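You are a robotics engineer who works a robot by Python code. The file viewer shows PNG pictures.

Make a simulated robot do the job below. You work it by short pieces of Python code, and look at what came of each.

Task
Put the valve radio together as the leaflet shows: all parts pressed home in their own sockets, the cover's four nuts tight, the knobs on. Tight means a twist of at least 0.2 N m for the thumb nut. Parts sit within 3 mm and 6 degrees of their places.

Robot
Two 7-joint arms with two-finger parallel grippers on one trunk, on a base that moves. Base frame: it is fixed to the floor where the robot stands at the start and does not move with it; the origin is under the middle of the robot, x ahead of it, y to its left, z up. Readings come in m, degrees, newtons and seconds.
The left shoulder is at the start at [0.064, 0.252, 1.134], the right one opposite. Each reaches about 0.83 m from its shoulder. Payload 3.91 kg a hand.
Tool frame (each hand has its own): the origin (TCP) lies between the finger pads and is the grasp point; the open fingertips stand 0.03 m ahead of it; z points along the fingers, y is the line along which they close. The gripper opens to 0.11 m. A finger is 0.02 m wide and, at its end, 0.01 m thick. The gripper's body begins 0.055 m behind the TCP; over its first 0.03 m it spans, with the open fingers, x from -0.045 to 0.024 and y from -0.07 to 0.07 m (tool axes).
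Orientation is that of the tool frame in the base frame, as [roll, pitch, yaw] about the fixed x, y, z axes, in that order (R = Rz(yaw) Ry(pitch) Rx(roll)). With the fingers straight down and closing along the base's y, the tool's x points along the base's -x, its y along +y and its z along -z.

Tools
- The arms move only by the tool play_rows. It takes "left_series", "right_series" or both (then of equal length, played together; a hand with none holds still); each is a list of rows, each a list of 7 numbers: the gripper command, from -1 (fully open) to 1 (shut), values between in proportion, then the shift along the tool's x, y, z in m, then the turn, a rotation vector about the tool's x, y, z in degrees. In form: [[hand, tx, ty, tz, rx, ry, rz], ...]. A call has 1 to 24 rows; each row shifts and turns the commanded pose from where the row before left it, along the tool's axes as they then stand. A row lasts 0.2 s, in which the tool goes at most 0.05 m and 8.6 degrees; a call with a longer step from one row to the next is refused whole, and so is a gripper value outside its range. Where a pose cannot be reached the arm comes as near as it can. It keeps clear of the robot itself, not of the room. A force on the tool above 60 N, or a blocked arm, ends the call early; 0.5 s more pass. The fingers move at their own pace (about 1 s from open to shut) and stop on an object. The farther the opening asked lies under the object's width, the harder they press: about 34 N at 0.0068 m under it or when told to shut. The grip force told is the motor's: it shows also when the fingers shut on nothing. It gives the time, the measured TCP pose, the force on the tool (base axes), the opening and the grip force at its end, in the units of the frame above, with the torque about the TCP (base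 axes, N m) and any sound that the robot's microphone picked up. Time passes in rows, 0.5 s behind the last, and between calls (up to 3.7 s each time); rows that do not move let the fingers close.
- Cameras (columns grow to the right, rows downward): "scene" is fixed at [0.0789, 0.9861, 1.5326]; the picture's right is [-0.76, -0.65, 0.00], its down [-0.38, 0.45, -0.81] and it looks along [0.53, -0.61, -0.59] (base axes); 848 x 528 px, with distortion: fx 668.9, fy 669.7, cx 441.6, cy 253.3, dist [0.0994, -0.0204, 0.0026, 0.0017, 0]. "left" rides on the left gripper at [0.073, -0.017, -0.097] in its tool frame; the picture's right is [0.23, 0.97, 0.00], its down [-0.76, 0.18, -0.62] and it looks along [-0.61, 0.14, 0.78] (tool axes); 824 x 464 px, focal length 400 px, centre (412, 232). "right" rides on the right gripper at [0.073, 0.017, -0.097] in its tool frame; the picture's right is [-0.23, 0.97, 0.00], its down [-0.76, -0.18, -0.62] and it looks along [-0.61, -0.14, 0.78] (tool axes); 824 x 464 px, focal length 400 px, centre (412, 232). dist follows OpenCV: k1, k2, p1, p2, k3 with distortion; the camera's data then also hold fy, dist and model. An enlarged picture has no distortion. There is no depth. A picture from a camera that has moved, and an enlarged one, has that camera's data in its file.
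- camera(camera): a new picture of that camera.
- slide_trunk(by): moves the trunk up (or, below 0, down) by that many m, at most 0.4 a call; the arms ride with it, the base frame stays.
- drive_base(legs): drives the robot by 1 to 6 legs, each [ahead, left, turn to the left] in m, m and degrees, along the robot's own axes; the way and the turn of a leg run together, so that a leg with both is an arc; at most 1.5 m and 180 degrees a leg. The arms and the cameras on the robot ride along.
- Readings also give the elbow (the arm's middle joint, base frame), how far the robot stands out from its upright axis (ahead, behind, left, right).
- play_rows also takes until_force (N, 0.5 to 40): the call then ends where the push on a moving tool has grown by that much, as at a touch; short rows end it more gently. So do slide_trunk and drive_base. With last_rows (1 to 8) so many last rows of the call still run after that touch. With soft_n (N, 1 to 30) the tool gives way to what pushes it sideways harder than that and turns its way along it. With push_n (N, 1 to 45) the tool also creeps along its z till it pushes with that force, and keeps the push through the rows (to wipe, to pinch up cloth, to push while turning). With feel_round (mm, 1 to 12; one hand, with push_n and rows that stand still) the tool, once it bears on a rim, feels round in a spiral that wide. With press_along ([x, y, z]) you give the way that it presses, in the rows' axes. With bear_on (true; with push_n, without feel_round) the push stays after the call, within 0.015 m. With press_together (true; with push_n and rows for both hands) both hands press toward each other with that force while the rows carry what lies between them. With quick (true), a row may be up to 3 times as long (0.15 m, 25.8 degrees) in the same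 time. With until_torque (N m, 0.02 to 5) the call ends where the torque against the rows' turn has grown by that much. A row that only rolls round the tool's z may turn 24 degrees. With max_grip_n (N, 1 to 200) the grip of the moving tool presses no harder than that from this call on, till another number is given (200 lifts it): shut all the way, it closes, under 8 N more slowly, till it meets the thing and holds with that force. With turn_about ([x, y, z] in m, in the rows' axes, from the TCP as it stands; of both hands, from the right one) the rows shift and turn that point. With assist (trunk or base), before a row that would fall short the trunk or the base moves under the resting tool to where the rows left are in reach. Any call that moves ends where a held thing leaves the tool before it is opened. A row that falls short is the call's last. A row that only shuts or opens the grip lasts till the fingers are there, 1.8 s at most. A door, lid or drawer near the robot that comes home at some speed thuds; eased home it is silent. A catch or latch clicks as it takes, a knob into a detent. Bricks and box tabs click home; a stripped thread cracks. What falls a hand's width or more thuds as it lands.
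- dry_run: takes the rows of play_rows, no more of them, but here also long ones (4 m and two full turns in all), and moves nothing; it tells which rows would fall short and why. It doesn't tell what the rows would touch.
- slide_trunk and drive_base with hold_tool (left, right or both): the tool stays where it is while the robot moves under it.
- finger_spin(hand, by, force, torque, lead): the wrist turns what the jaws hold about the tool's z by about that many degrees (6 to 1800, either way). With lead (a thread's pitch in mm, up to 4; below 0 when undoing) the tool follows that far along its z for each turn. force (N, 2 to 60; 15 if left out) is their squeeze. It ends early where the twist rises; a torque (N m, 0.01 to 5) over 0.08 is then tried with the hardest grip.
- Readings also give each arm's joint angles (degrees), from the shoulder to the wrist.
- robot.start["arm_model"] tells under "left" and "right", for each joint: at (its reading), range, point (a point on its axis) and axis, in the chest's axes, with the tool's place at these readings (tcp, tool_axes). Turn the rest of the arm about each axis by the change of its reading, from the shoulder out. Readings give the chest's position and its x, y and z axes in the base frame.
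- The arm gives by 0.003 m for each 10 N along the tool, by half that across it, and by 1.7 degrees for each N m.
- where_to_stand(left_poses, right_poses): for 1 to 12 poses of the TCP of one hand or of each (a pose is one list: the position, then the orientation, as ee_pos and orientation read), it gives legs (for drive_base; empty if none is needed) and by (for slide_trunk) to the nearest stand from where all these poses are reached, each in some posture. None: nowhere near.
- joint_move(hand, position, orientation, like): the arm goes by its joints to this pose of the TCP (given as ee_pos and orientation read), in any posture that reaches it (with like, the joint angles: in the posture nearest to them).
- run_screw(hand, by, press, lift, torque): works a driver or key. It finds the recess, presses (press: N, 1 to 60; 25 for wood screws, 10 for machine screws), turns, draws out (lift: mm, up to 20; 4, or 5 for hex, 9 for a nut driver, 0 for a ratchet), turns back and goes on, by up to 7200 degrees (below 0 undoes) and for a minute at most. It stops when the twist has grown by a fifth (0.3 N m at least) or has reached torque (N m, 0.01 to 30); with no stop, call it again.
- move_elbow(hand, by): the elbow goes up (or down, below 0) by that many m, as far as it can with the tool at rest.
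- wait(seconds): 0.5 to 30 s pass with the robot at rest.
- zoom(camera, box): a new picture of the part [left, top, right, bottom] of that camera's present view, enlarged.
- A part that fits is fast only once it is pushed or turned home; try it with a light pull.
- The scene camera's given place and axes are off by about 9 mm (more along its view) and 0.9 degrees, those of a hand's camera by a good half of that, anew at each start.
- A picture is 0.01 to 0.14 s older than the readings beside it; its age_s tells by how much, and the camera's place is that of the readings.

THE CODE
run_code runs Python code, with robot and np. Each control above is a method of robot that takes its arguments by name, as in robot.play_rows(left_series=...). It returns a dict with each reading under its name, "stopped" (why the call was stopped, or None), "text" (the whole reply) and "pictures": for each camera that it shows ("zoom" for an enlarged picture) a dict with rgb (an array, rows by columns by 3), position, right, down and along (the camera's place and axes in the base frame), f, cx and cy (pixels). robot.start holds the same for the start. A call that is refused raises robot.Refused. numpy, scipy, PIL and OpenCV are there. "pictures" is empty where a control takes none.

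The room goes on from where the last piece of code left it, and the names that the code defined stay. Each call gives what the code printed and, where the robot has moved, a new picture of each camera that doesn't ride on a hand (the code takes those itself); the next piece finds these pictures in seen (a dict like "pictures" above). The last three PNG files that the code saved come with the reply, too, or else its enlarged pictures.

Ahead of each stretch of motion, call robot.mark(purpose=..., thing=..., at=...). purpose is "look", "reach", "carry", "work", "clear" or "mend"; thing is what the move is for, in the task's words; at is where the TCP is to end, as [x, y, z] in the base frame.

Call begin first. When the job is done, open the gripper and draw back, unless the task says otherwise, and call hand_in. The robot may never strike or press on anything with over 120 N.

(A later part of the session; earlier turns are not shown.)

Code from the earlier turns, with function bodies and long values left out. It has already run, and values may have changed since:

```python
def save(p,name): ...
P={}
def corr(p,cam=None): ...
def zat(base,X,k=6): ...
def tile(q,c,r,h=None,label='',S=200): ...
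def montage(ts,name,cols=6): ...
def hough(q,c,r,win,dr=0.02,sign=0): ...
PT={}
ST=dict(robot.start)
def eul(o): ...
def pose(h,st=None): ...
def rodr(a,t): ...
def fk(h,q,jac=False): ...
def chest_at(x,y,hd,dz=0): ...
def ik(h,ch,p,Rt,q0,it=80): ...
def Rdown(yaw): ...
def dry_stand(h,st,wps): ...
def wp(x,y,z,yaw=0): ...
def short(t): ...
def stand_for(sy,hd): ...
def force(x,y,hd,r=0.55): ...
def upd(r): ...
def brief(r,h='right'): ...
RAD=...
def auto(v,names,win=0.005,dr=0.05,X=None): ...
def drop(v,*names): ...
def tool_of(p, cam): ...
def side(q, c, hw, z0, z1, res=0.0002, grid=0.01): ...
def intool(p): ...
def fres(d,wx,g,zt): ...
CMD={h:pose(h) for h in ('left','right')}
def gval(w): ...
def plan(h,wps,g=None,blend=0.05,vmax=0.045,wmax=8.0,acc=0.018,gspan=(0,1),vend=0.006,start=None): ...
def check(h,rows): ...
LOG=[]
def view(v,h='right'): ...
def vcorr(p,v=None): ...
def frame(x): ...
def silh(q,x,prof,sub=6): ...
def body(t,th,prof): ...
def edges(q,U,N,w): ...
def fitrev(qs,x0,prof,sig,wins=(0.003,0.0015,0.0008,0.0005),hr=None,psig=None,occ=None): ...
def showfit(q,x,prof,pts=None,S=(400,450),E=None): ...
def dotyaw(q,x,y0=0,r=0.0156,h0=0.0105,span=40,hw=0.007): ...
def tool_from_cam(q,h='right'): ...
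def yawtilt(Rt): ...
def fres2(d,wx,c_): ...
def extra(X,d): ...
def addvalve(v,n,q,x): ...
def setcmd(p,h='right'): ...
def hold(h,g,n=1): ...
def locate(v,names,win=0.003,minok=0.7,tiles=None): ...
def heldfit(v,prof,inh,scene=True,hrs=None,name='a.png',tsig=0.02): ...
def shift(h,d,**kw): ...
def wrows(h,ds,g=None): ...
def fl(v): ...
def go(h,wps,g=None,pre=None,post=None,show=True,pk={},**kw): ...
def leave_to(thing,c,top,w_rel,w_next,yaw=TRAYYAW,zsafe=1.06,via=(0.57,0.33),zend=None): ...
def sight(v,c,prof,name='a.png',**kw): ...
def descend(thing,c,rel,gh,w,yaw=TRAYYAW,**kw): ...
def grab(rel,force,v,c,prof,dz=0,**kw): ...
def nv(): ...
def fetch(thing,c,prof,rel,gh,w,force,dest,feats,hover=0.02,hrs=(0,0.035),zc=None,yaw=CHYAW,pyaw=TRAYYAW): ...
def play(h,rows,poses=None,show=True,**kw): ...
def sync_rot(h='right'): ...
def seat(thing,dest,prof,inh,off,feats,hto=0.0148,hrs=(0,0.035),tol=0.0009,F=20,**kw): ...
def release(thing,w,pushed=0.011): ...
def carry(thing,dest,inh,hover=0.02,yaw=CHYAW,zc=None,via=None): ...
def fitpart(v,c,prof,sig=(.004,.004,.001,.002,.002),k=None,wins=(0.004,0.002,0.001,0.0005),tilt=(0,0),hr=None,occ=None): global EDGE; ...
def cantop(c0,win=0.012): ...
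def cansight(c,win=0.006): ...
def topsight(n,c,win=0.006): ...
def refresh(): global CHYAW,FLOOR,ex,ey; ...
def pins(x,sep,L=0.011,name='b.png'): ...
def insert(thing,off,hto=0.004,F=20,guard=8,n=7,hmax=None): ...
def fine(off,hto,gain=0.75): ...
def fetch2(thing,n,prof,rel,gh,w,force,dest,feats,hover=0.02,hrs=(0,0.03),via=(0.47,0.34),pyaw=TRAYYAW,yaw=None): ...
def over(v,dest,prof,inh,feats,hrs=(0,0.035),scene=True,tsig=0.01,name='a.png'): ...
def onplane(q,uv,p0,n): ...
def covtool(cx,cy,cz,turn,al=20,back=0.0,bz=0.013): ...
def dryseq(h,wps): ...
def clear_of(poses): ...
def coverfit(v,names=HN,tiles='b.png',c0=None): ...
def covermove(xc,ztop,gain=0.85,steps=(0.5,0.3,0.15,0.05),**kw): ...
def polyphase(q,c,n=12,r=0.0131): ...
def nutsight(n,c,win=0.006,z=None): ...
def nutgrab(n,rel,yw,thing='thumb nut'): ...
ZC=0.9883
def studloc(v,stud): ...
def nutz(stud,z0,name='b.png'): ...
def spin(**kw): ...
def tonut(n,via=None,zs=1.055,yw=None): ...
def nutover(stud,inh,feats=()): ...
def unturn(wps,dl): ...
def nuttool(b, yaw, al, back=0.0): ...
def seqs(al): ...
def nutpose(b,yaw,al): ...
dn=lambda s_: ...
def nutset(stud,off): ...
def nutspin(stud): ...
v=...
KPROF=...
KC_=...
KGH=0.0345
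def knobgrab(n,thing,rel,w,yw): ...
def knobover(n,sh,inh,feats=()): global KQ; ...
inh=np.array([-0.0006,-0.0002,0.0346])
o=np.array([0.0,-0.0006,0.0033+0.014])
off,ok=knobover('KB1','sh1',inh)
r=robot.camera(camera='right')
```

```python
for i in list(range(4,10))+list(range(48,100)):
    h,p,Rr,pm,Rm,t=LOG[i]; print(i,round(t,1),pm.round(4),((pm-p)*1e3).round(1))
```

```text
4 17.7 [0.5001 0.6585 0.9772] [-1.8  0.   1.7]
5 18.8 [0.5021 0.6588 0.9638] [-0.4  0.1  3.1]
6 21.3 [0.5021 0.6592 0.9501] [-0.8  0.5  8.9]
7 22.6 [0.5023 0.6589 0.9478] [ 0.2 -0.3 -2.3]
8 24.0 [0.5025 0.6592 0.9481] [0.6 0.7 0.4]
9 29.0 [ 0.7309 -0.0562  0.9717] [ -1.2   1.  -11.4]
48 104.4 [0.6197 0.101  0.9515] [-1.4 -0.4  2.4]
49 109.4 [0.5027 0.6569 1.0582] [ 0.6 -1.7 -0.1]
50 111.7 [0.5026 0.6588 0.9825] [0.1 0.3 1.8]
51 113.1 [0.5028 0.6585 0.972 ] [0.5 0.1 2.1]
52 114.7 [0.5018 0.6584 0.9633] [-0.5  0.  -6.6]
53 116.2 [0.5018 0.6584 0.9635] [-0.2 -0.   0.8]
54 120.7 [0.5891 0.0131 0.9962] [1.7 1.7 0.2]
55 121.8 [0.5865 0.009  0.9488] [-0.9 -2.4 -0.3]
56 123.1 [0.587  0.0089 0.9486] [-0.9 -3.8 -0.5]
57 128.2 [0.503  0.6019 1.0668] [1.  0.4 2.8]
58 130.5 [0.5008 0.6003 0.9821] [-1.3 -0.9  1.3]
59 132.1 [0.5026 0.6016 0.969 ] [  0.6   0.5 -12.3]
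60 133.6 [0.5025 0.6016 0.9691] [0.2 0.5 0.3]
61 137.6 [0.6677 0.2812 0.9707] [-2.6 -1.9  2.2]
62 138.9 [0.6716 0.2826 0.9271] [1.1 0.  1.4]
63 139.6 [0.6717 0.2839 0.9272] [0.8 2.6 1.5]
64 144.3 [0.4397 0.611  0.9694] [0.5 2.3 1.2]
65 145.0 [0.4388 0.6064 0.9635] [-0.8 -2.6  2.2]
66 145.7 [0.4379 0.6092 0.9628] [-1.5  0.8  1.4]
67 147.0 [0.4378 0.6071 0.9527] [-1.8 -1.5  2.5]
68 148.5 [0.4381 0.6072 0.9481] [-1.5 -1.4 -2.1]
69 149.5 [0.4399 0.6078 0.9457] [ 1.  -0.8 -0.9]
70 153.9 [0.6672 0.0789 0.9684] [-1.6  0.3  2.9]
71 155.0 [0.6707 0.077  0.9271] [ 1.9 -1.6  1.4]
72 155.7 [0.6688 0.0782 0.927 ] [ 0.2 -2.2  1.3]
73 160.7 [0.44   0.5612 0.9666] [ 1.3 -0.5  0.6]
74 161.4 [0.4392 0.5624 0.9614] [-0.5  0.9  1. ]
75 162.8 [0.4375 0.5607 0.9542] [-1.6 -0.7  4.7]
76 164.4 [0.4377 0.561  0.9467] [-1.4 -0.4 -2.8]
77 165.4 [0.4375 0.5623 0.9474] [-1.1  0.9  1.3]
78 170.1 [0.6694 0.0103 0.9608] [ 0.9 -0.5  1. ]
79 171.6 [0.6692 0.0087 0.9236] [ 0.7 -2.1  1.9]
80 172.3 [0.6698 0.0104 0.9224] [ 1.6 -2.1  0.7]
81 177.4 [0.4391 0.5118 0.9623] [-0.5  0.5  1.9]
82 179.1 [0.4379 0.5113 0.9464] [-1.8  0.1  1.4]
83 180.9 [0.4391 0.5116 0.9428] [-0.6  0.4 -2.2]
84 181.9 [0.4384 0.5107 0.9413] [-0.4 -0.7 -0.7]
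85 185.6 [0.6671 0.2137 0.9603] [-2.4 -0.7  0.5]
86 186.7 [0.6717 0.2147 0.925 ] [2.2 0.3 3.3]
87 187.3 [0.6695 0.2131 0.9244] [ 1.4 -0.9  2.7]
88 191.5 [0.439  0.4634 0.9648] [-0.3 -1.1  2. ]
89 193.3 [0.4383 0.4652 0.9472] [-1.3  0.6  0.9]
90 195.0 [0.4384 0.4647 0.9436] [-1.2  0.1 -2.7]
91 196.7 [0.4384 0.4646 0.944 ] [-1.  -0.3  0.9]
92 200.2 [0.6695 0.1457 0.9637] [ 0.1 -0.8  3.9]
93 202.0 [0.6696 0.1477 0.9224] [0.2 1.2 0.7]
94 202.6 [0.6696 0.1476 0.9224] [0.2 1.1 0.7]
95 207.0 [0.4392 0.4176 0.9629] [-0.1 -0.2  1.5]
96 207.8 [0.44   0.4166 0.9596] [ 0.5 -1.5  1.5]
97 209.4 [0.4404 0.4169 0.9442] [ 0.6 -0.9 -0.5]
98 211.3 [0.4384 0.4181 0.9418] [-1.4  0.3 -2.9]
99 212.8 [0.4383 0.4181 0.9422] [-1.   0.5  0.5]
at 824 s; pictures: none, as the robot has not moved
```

```python
r=release('black knob',0.042,pushed=0.009)
p,Rr=CMD['right']; c=KC_['KC']; yw=122
robot.mark(purpose='reach',thing='cream knob',at=fl(c+[0,0,0.068]))
r=go('right',[(np.r_[p[:2],1.09],Rr,0.025),wp(0.45,0.40,1.085,126)+(0.1,),wp(c[0],c[1],1.075,yw)+(0.05,),wp(c[0],c[1],c[2]+0.068,yw)],g=gval(0.056),gspan=(0.3,0.7))
rel,ok=topsight('KC',c)
```

```text
t 825.0 stop: None pos [0.3784, 0.6154, 1.0263] ori [-179.8, 0.1, -50.4] F [0.4, 0.7, -0.7] M [0.02, 0.04, 0.02] w 0.0425 gf 0.1 q [124.3, 26.3, -85.3, 102.9, 98.0, -96.2, -5.0]
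   meas-cmd [0.8 0.5 1.9] [ 0.3  -0.14 -0.17]
t 828.7 stop: None pos [0.5563, 0.2687, 0.9253] ori [180.0, 0.2, -57.9] F [-0.6, -0.1, -0.7] M [0.02, 0.03, -0.03] w 0.0557 gf 0.1 q [108.3, 95.8, -85.0, 128.0, 88.4, -86.3, -42.5]
   meas-cmd [-0.9 -1.3 -1. ] [0.17 0.11 0.1 ]
top [0.5568 0.271  0.8786] 18.32 0.46 rel [ -0.2   0.6 -45.4] [  0.12  -0.07 122.21]
at 829 s; pictures: scene, b.png, a.png
```

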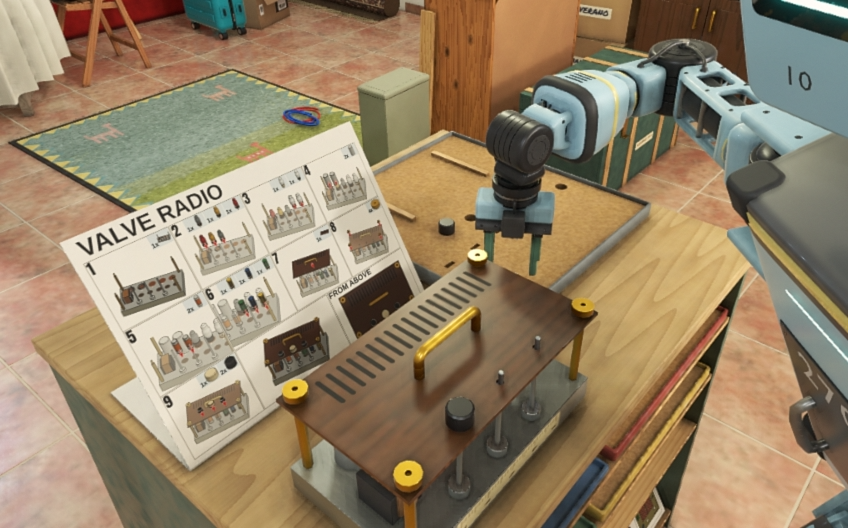

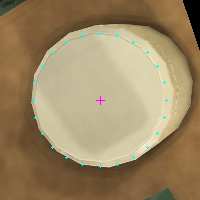

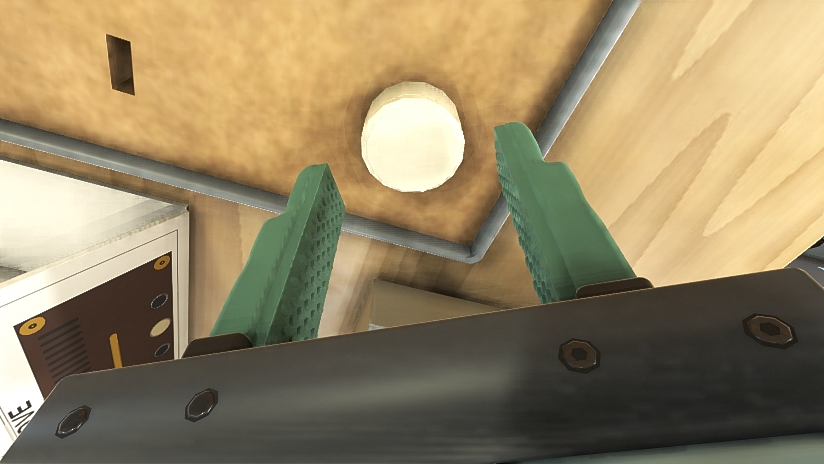

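```python
rel,x,q=sight(nv(),c,KPROF['KC'],name='d.png'); assert np.hypot(*rel[:2])<0.003
descend('cream knob',c,rel,KGH,0.056,yaw=122)
rel,x,q=sight(nv(),c,KPROF['KC'])
```

```text
edge 1.396
seen R119 err [0.35 1.46 0.17] tilt [ 0.01 -0.  ] ok 0.9 rel [  0.57   1.07 -65.57] [  0.12  -0.07 122.21]
t 829.8 stop: None pos [0.5594, 0.2701, 0.8949] ori [179.9, 0.3, -57.7] F [-0.1, -0.1, 0.2] M [0.03, 0.0, -0.01] w 0.0557 gf 0.1 q [104.8, 94.6, -87.6, 126.9, 85.0, -81.4, -42.2]
   meas-cmd [2.2 0.1 2.1] [0.2  0.24 0.3 ]
edge 1.157
seen R120 err [-0.25  1.18  0.71] tilt [ 0. -0.] ok 0.89 rel [ -1.44  -1.29 -35.1 ] [  0.07   0.07 122.26]
at 830 s; pictures: scene, d.png, a.png
```

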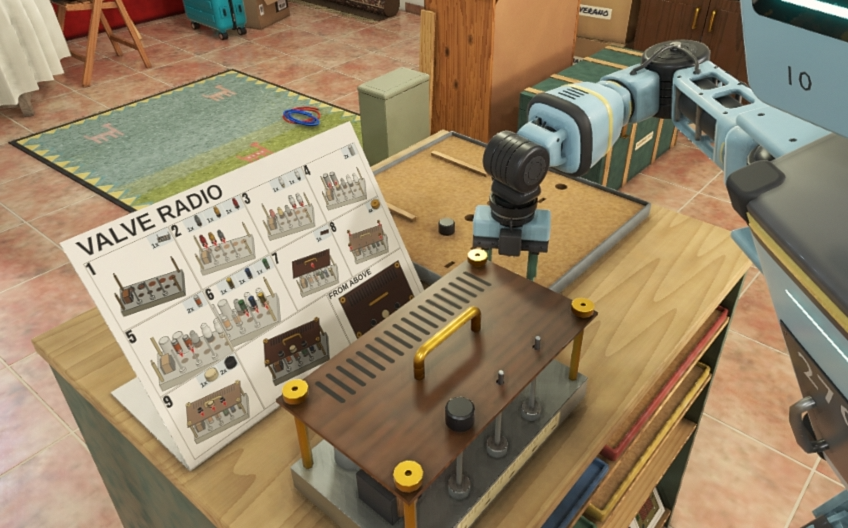

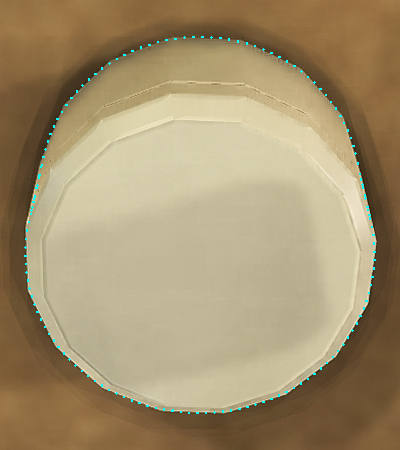

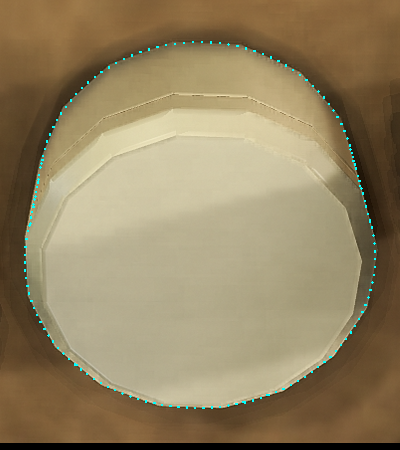

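```python
inh,x,q=grab(rel*0.85,34,nv(),x[:3],KPROF['KC'],name='d.png')
assert ST['right_finger_force']>15 and ST['right_gripper_width']>0.034 and np.hypot(*inh[:2])<0.002
setcmd(pose('right')[0])
r=carry('cream knob',PT['sh2'],inh,hover=0.004,yaw=128,zc=1.09,via=(0.46,0.35))
off,x,qs=over(nv(),PT['sh2'],KPROF['KC'],inh,[],hrs=(0,0.02),tsig=0.005); save(qs[1],'c.png')
```

```text
t 830.5 stop: None pos [0.5582, 0.2719, 0.8945] ori [180.0, 0.2, -57.8] F [0.8, -1.1, 0.8] M [-0.02, 0.02, -0.02] w 0.0385 gf 33.8 q [104.7, 94.7, -87.5, 127.2, 84.9, -81.4, -41.9]
   meas-cmd [2.2 3.  1.7] [0.12 0.05 0.12]
edge 1.03
seen R121 err [1.37 0.53 0.41] tilt [-0.    0.01] ok 0.9 rel [  0.93  -0.82 -35.08] [  0.07   0.08 122.32]
in hand [ 1.2  -0.4  35.08]
t 834.3 stop: None pos [0.3768, 0.5454, 1.0436] ori [179.9, -0.2, -52.2] F [-0.4, 0.4, 0.3] M [-0.01, 0.02, -0.02] w 0.0385 gf 33.9 q [125.4, 35.9, -82.6, 116.6, 102.0, -98.1, 1.5]
   meas-cmd [-0.8 -1.5  0.1] [-0.22 -0.04 -0.2 ]
locate R122 [0. 0. 0.] [0. 0. 0.] {}
part [0.3793 0.5464 1.0076] tilt [-0.27 -0.  ] ok 0.57 in hand [ 0.71 -0.32 35.77] tool [0.3784 0.5468 1.0434] [ -0.28   0.01 128.03]
off [0.66 0.2  3.14]
at 834 s; pictures: scene, d.png, a.png, c.png
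```

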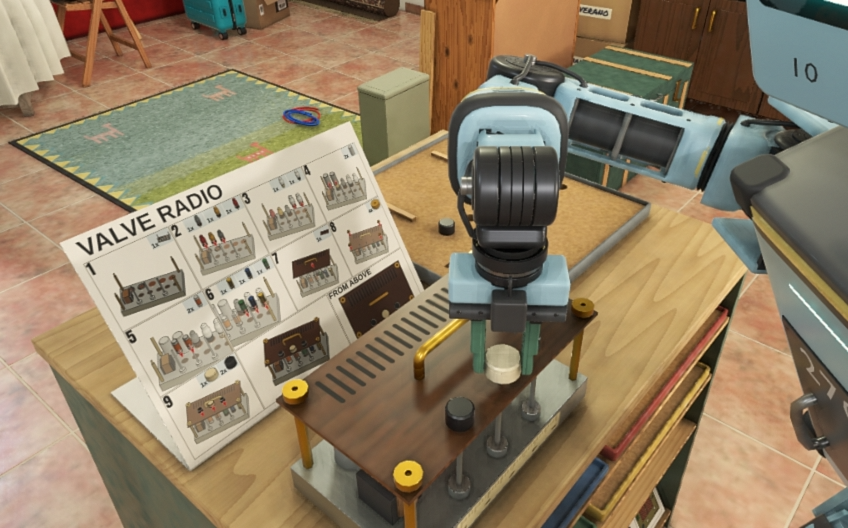

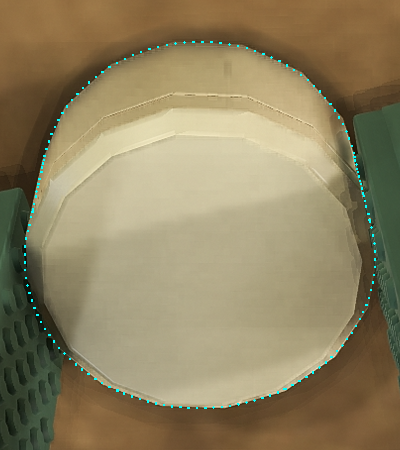

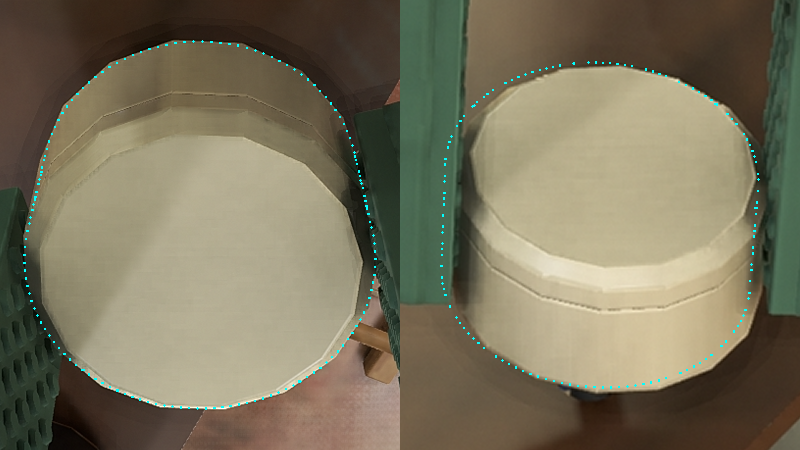

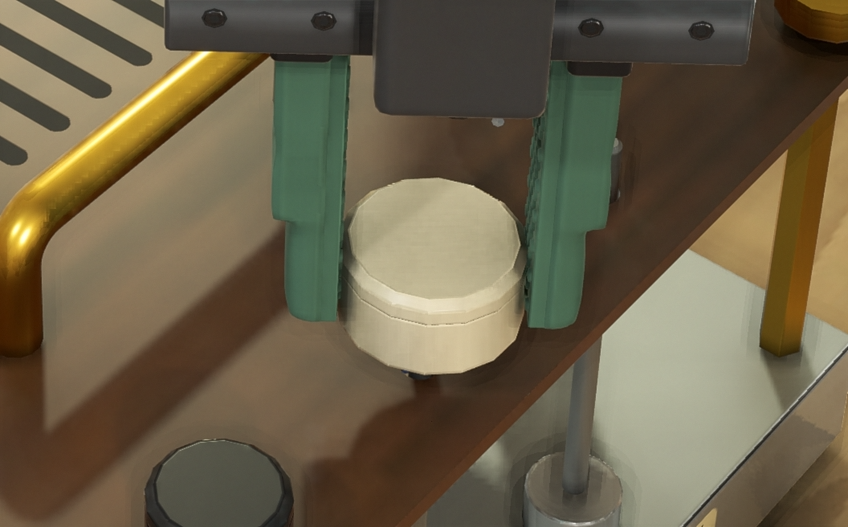

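```python
def knobscene(n,sh,X0,z=None):
    X=np.array(X0)+[0,0,0.02]; qs=corr(zat(P['S0'],X-[0,0,0.014],6)); c2,r2,ok2=hough(qs,X,RAD[n],0.003,0.02)
    x,_,data,ok=fitrev([qs],np.r_[c2-[0,0,0.02],0,0],KPROF[n],[.002,.002,.0001,.003,.003],wins=(0.0015,0.0008,0.0005))
    print('scene top',((c2-[0,0,0.02]-PT[sh])*1e3).round(2),round(r2*1e3,2),round(ok2,2),'outline',((x[:3]-PT[sh])*1e3).round(2),round(ok,2))
    montage([tile(qs,c2,r2,S=450),showfit(qs,x,KPROF[n])],'d.png'); return (c2-[0,0,0.02]+x[:3])/2-PT[sh]
off2,ok=knobover('KC','sh2',inh)
o=knobscene('KC','sh2',PT['sh2']+off2); print(pose('right')[0], (pose('right')[0]+pose('right')[1].apply(inh)-PT['sh2'])*1e3)
```

```text
knob off [-1.07  0.36  3.47] hand cam [-0.13 -0.6   3.94] tri [-0.57 -0.08  2.87] gap [0.18 0.18] z by radius 1.39 r 17.85 17.77 0.53 0.78 in hand [ 0.13 -0.26 36.15] [ -0.28   0.01 128.03]
scene top [-1.03  0.34  3.47] 17.78 0.81 outline [-1.05  0.27  3.47] 0.92
[0.3768 0.5454 1.0436] [-0.7271 -1.6033  4.0558]
at 834 s; pictures: a.png, c.png, d.png
```

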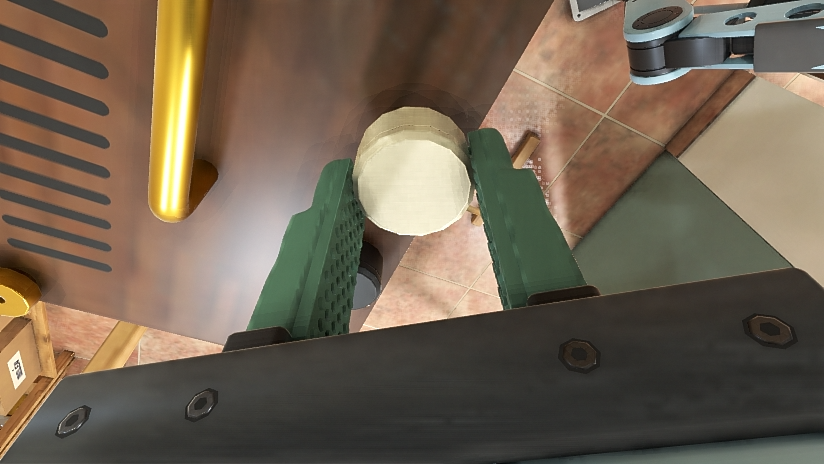

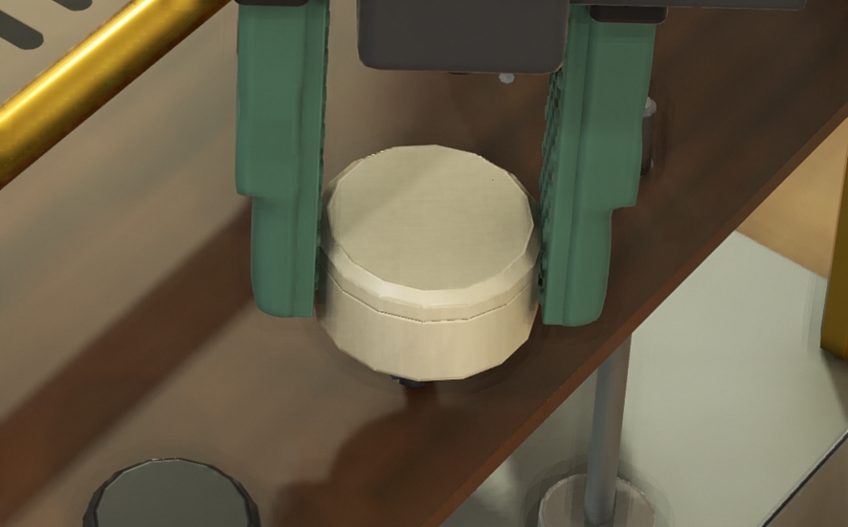

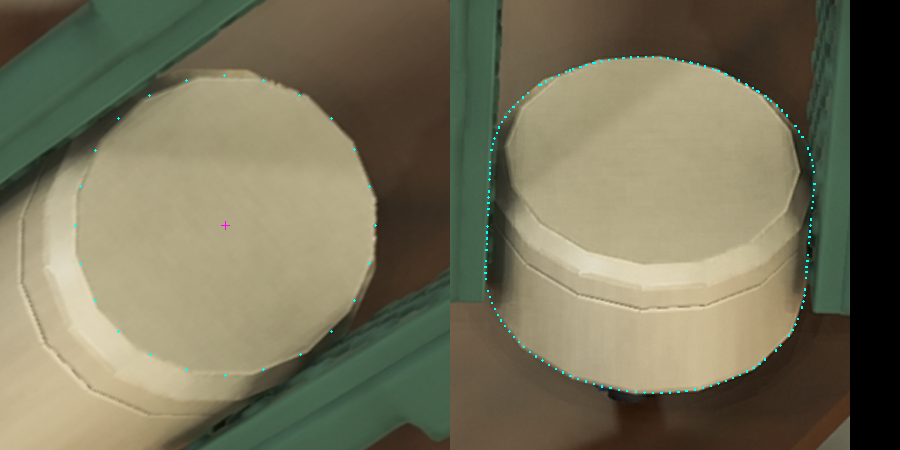

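```python
o=np.array([-0.0007,0.0,0.0035+0.0143])
ok=insert('cream knob',o,hto=0.004,F=20,guard=8); print('snap',ok)
off,ok=knobover('KC','sh2',inh)
```

```text
t 835.9 stop: None pos [0.3764, 0.5473, 1.0282] ori [179.9, -0.2, -52.2] F [1.2, -0.1, -0.6] M [0.03, -0.03, 0.05] w 0.0385 gf 33.9 q [123.8, 36.1, -83.4, 117.3, 100.1, -97.0, 1.6]
   meas-cmd [-1.9  1.2 -1.5] [-0.16 -0.03 -0.15]
height now 2.4
t 837.5 stop: None pos [0.377, 0.5466, 1.0271] ori [-180.0, 0.0, -52.1] F [1.7, -1.1, 21.0] M [-0.16, 0.16, -0.02] w 0.0385 gf 34.3 q [123.3, 36.2, -83.4, 117.2, 99.6, -96.8, 1.3]
   meas-cmd [-1.3  0.5 -2.6] [ 0.1   0.02 -0.01]
   TXT ['heard: snap']
height now 1.3
snap True
knob off [ -0.59   1.33 -13.2 ] hand cam [ -0.21   0.32 -12.84] tri [ -0.37   0.87 -13.7 ] gap [0.08 0.08] z by radius 1.24 r 17.86 17.7 0.51 0.9 in hand [ 0.3  -0.51 35.95] [ -0.09   0.01 128.12]
at 838 s; pictures: scene, b.png, a.png, c.png
```

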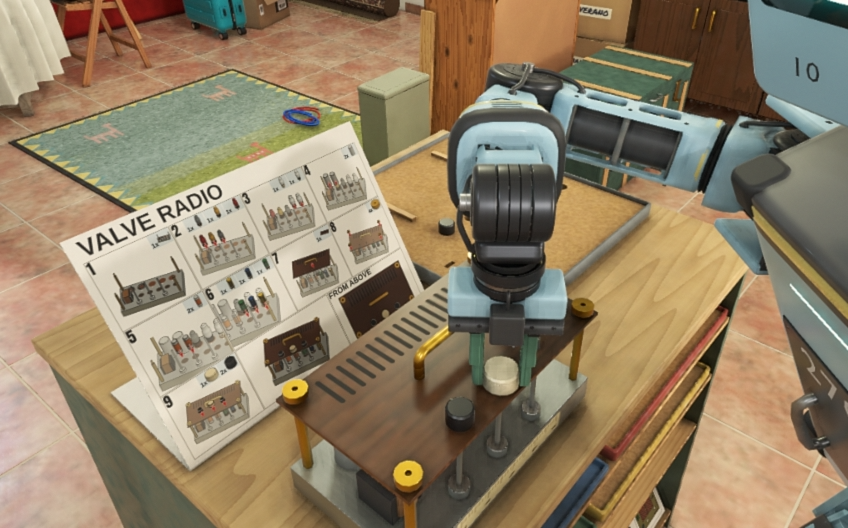

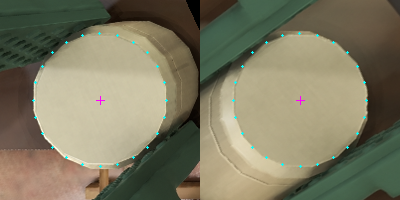

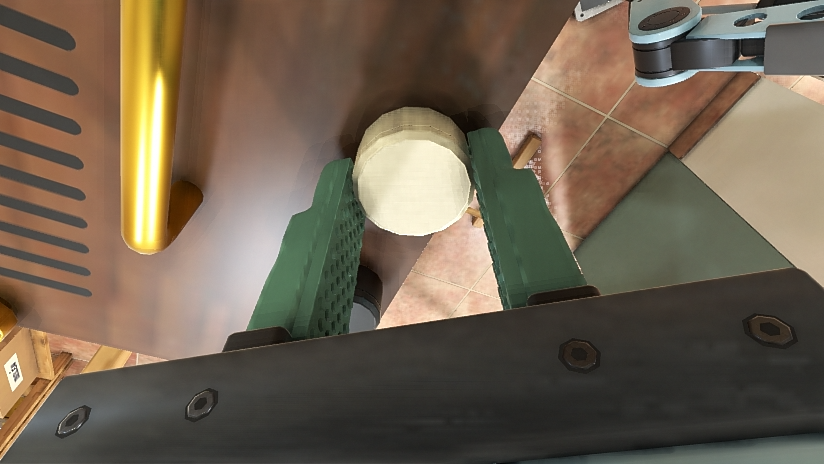

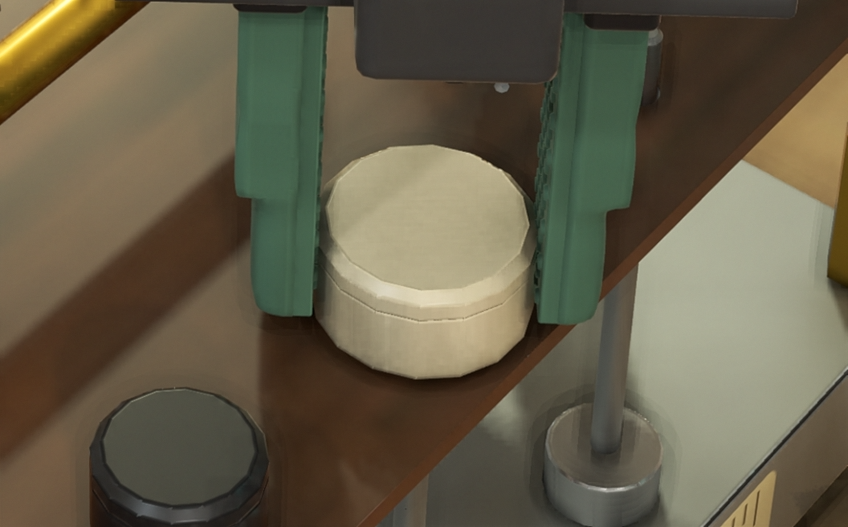

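```python
r=release('cream knob',0.052,pushed=0.009)
p,Rr=CMD['right']; c=KC_['KB2']; yw=127.5
robot.mark(purpose='reach',thing='black knob',at=fl(c+[0,0,0.068]))
r=go('right',[(np.r_[p[:2],1.095],Rr,0.025),wp(0.56,0.33,1.085,yw)+(0.12,),wp(c[0],c[1],1.0,yw)+(0.04,),wp(c[0],c[1],c[2]+0.068,yw)],g=gval(0.046),gspan=(0.3,0.7))
rel,ok=topsight('KB2',c)
```

```text
t 839.0 stop: None pos [0.3773, 0.547, 1.0274] ori [-180.0, 0.0, -52.1] F [0.1, 0.3, -0.6] M [0.03, -0.02, 0.02] w 0.0523 gf 0.1 q [123.3, 36.3, -83.2, 117.4, 99.7, -97.0, 1.5]
   meas-cmd [-0.3  0.   0.7] [ 0.1   0.02 -0.01]
t 842.9 stop: None pos [0.742, 0.2093, 0.9256] ori [179.7, 0.2, -52.4] F [-0.2, 0.7, 0.0] M [0.01, 0.01, -0.02] w 0.0464 gf 0.2 q [109.6, 86.8, -86.4, 84.7, 90.0, -86.7, -82.3]
   meas-cmd [ 2.8  0.1 -0.7] [-0.02  0.36  0.1 ]
top [0.7399 0.2088 0.8782] 12.96 0.78 rel [ -1.6  -0.2 -46.1] [  0.02   0.1  127.79]
at 843 s; pictures: scene, b.png, a.png
```

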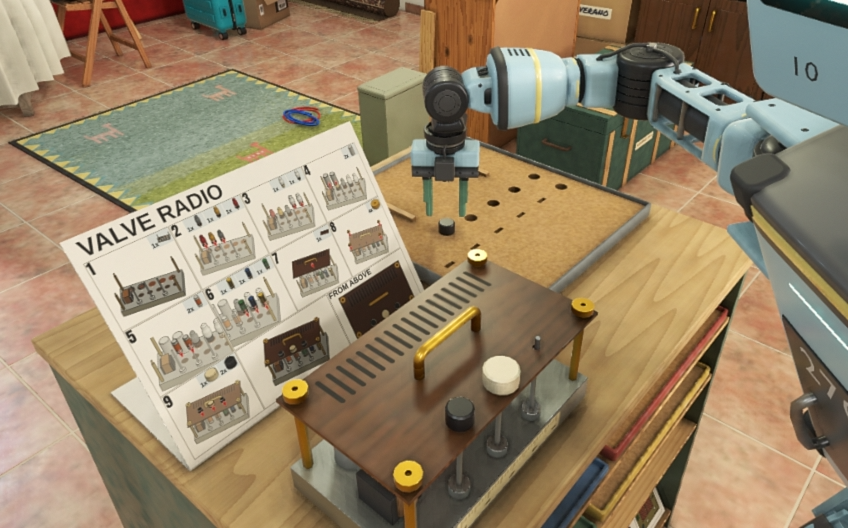

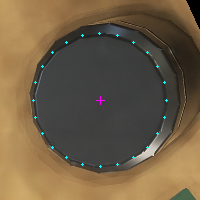

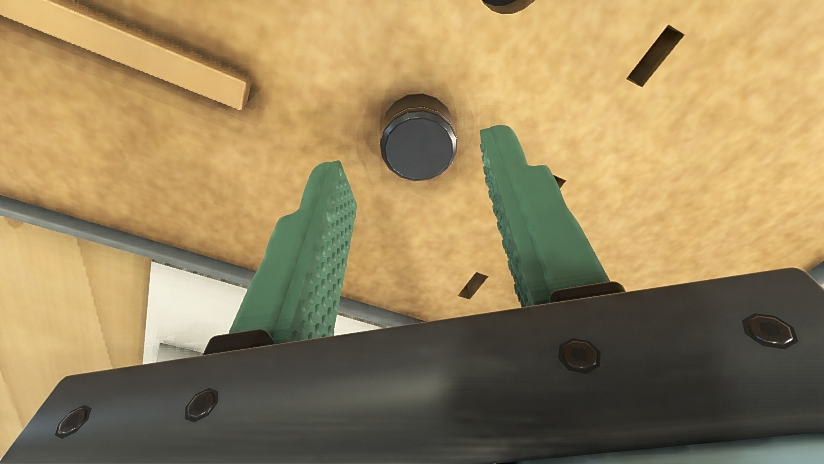

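```python
inh=knobgrab('KB2','black knob',rel,0.046,127.5)
assert np.hypot(*inh[:2])<0.0025
setcmd(pose('right')[0])
r=carry('black knob',PT['sh3'],inh,hover=0.004,yaw=125,zc=1.085,via=(0.54,0.33))
off,ok=knobover('KB2','sh3',inh); o=knobscene('KB2','sh3',PT['sh3']+off)
```

```text
t 844.0 stop: None pos [0.7386, 0.2093, 0.8921] ori [179.7, 0.2, -52.4] F [0.4, 0.9, 0.1] M [-0.03, 0.02, 0.02] w 0.0464 gf 0.0 q [106.0, 86.4, -88.1, 84.5, 90.3, -81.4, -82.2]
   meas-cmd [-0.6  0.1 -0.7] [-0.02  0.36  0.1 ]
top [0.7384 0.211  0.8782] 12.92 0.66 rel [ -1.1   1.8 -16.4] [  0.11   0.27 127.72]
t 844.7 stop: None pos [0.7372, 0.2109, 0.8921] ori [179.7, 0.2, -52.4] F [-0.3, 0.4, -0.2] M [-0.02, 0.04, 0.02] w 0.0286 gf 34.4 q [105.8, 86.4, -88.1, 85.0, 90.2, -81.3, -81.8]
   meas-cmd [-0.9 -0.1  1.1] [-0.02  0.27  0.08]
top [0.7391 0.2085 0.8782] 12.99 0.57 rel [  1.3  -1.1 -13.4] [  0.06   0.24 127.7 ]
in hand [ 1.81 -0.56 33.28]
t 849.2 stop: None pos [0.3773, 0.4769, 1.0426] ori [-179.7, -0.1, -55.0] F [-0.3, -0.3, -0.4] M [0.01, 0.01, -0.01] w 0.0285 gf 34.1 q [122.9, 46.2, -77.8, 129.9, 103.9, -100.0, 7.7]
   meas-cmd [-0.1 -0.4  0.9] [ 0.09 -0.3   0.  ]
knob off [-0.22  0.11  3.42] hand cam [-0.37 -0.57  3.79] tri [-0.31 -0.14  3.25] gap [0.21 0.21] z by radius 0.06 r 12.74 13.0 0.51 0.64 in hand [ 1.02 -0.49 33.82] [ -0.38  -0.21 125.03]
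scene top [-0.35  0.01  3.42] 12.93 0.64 outline [-0.5  -0.39  3.42] 0.75
at 849 s; pictures: scene, a.png, c.png, d.png
```

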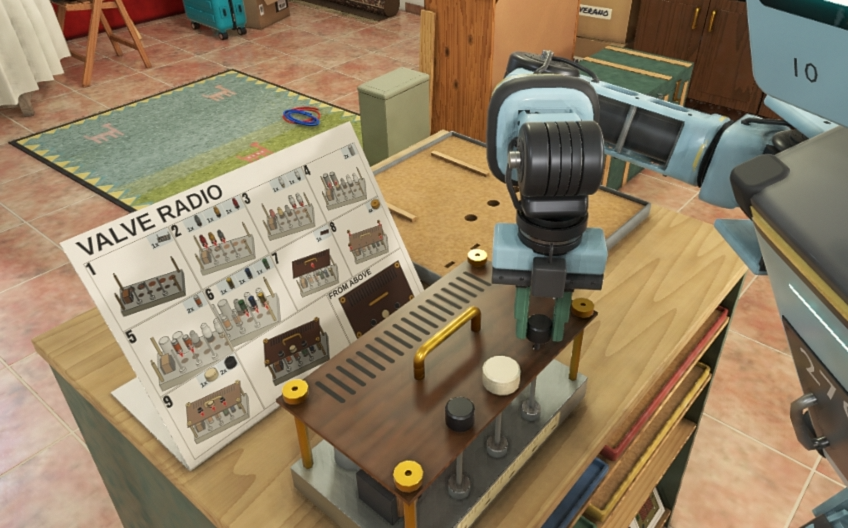

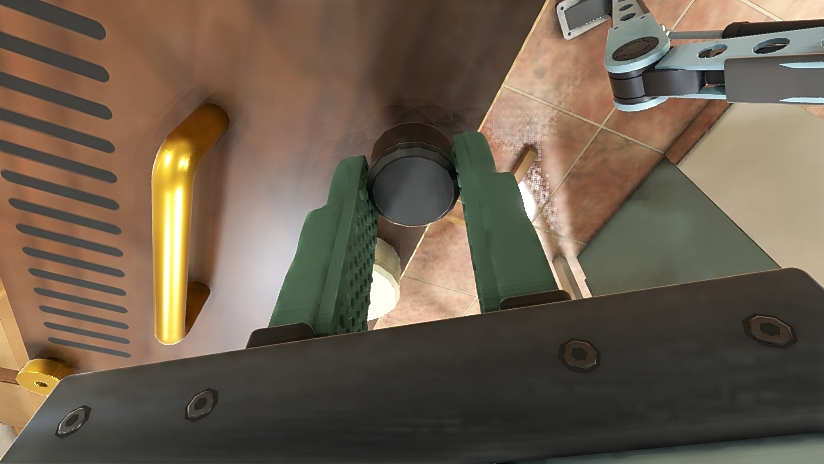

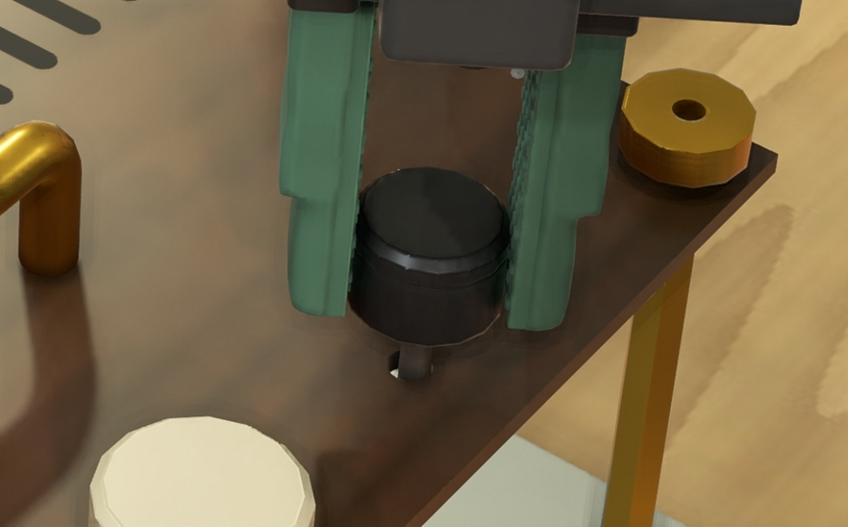

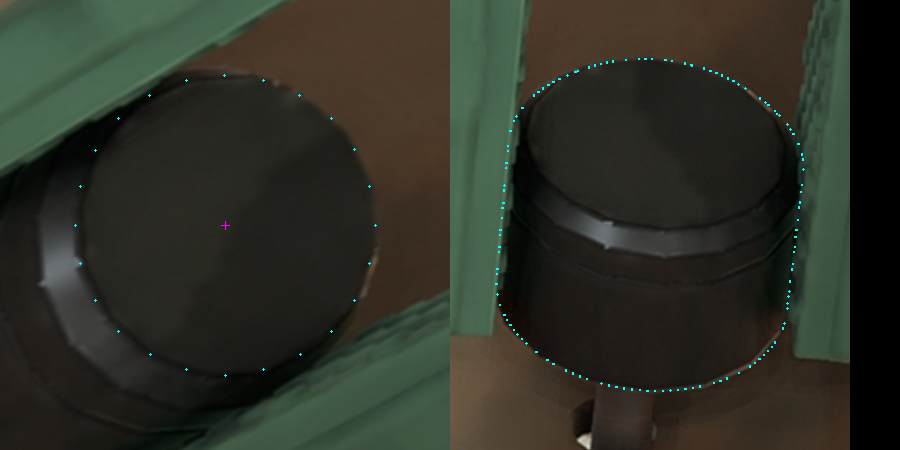

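```python
o=np.array([-0.0003,-0.0002,0.0034+0.0143])
ok=insert('black knob',o,hto=0.004,F=20,guard=8); print('snap',ok)
off,ok=knobover('KB2','sh3',inh); o=knobscene('KB2','sh3',PT['sh3']+off)
```

```text
t 850.9 stop: None pos [0.3778, 0.4762, 1.0272] ori [-179.6, 0.1, -55.1] F [-1.4, 3.2, 0.9] M [0.1, 0.02, 0.0] w 0.0285 gf 34.5 q [121.3, 46.8, -78.7, 130.8, 101.7, -98.9, 7.6]
   meas-cmd [ 0.1 -0.5 -0.6] [ 0.29 -0.19 -0.1 ]
height now 2.3
t 852.5 stop: None pos [0.3773, 0.4763, 1.0238] ori [-179.4, 0.0, -55.2] F [0.7, 3.0, 16.9] M [-0.03, 0.01, 0.01] w 0.0287 gf 34.0 q [120.7, 46.8, -78.9, 131.1, 100.7, -98.7, 7.8]
   meas-cmd [-0.4 -0.4 -4. ] [ 0.32 -0.42 -0.2 ]
   TXT ['heard: snap']
height now -1.1
snap True
knob off [  0.02  -0.35 -14.84] hand cam [  0.47   0.12 -14.8 ] tri [  0.23  -0.09 -14.7 ] gap [0.31 0.31] z by radius -0.57 r 12.74 12.89 0.6 0.56 in hand [ 1.38  0.2  33.17] [ -0.32  -0.75 125.  ]
scene top [  0.27  -0.24 -14.84] 12.98 0.64 outline [ -0.22  -0.75 -14.84] 0.83
at 853 s; pictures: scene, a.png, c.png, d.png
```

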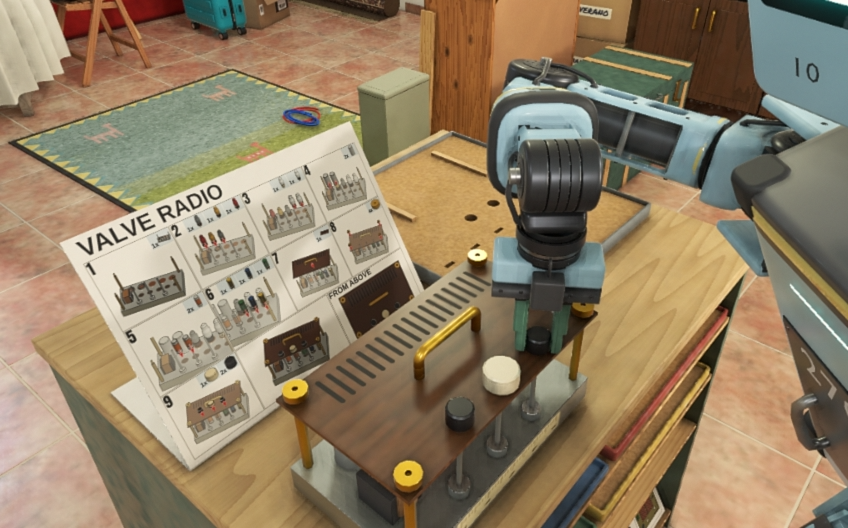

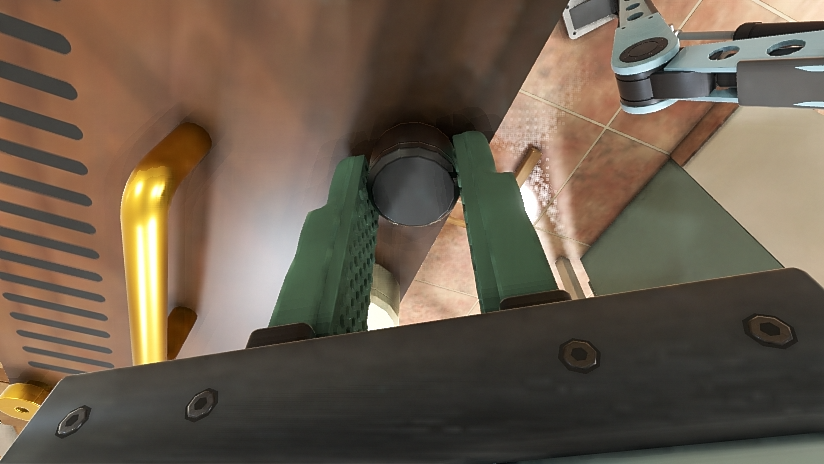

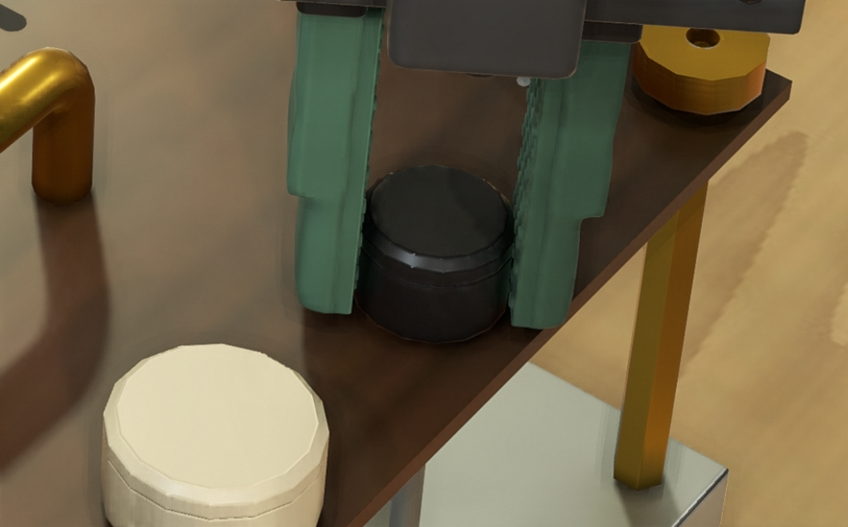

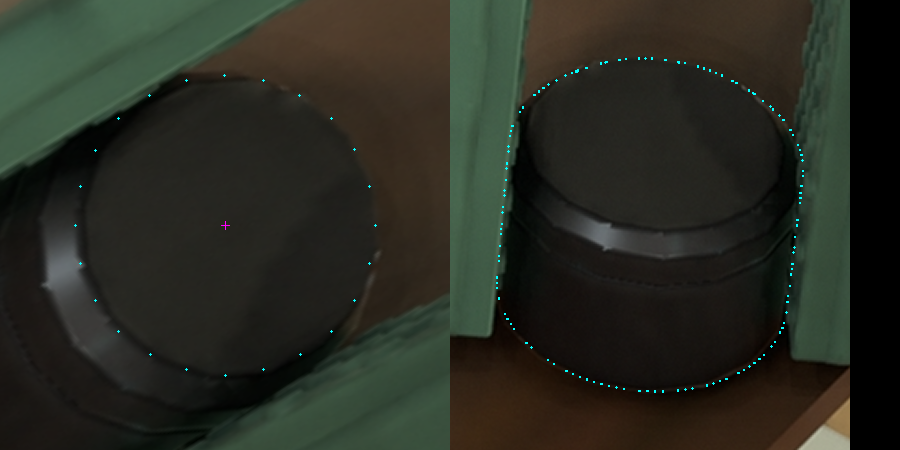

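```python
r=release('black knob',0.042,pushed=0.009)
p,Rr=CMD['right']; E=[0.55,0.22,1.13]
robot.mark(purpose='clear',thing='valve radio',at=E)
r=go('right',[(np.r_[p[:2],1.11],Rr,0.04),wp(*E,122)],g=-1,gspan=(0.4,1.0))
v=nv(); p=view(v); save(p,'a.png')
for n,s in [('KB1','sh1'),('KC','sh2'),('KB2','sh3')]:
    o=knobscene(n,s,PT[s]-[0,0,0.0145])
for s in ['pFL','pFR','pBL','pBR']:
    print(s,end=' '); nutz(s,ZC+0.0006,name='b.png')
save(zat(P['S0'],np.array([0.45,0.546,0.94]),1.9),'c.png')
save(p,'a.png')
save(zat(P['S0'],np.array([0.39,0.546,0.97]),3.2),'b.png')
```

```text
t 854.0 stop: None pos [0.3764, 0.4776, 1.0243] ori [-179.5, 0.0, -55.2] F [-1.4, -0.6, -0.3] M [0.0, 0.03, 0.02] w 0.0425 gf 0.1 q [120.7, 46.6, -78.7, 131.0, 100.9, -98.8, 7.9]
   meas-cmd [-1.8  0.6  1.4] [ 0.26 -0.33 -0.2 ]
Traceback (most recent call last):
  File "code148", line 4, in <module>
    r=go('right',[(np.r_[p[:2],1.11],Rr,0.04),wp(*E,122)],g=-1,gspan=(0.4,1.0))
  File "code43", line 13, in go
    if 'every row is in reach' not in t: raise RuntimeError(t)
                                         ^^^^^^^^^^^^^^^^^^^^^
RuntimeError: right hand would fall short: row 9, 10, 11, 12 (row 9: joint 1, 6 at its end (1 is at the shoulder); short by 0.022 m and 0.0 degrees; another posture of the arm reaches the last pose; with assist the robot looks for a place from which the rows are in reach)
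at 854 s; pictures: scene
```

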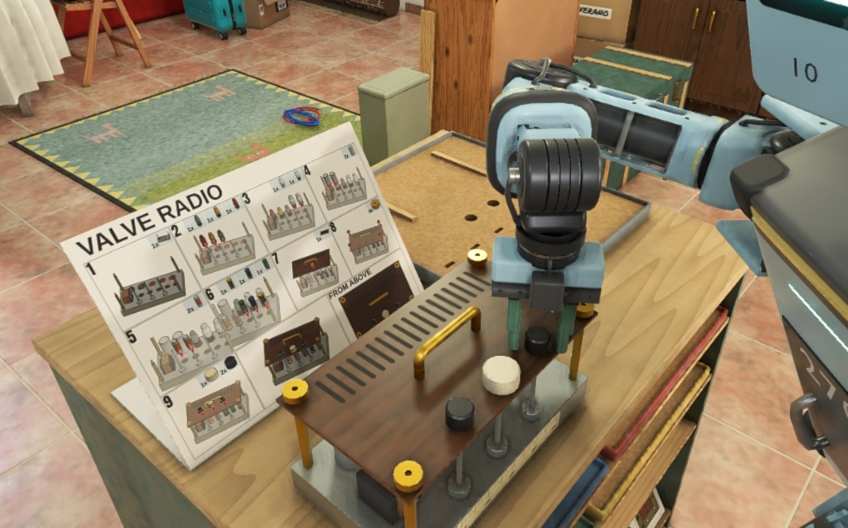

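```python
p,Rr=CMD['right']; E=[0.60,0.20,1.075]
robot.mark(purpose='clear',thing='valve radio',at=E)
r=go('right',[(np.r_[p[:2],1.095],Rr,0.03),wp(*E,122)],g=-1,gspan=(0.4,1.0))
v=nv(); p=view(v)
for n,s in [('KB1','sh1'),('KC','sh2'),('KB2','sh3')]:
    o=knobscene(n,s,PT[s]-[0,0,0.0145])
for s in ['pFL','pFR','pBL','pBR']:
    print(s,end=' '); nutz(s,ZC+0.0006,name='b.png')
save(zat(P['S0'],np.array([0.45,0.546,0.94]),1.9),'c.png')
save(p,'a.png')
save(zat(P['S0'],np.array([0.39,0.546,0.97]),3.2),'b.png')
```

```text
t 857.0 stop: None pos [0.6002, 0.2009, 1.0782] ori [179.8, 0.0, -57.8] F [0.2, -0.2, -0.7] M [-0.01, 0.03, 0.02] w 0.1103 gf 0.0 q [121.5, 99.0, -69.2, 115.0, 100.7, -113.2, -56.9]
   meas-cmd [0.2 0.9 3.2] [-0.11  0.17  0.2 ]
scene top [  0.35  -0.41 -14.5 ] 12.47 1.0 outline [  0.12  -0.17 -14.5 ] 0.84
scene top [  0.16  -0.65 -14.5 ] 17.72 0.71 outline [  0.19  -0.46 -14.49] 0.77
scene top [  0.27  -0.62 -14.5 ] 12.67 0.92 outline [  0.2   -0.36 -14.5 ] 0.91
pFL nut bottom above cover 0.55 side 0.18 1.0 phase -12.2
pFR nut bottom above cover 0.66 side 0.16 0.94 phase 7.8
pBL nut bottom above cover 0.64 side 0.09 0.86 phase -2.5
pBR nut bottom above cover 0.53 side 0.09 0.86 phase -3.1
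at 857 s; pictures: scene, c.png, a.png, b.png
```

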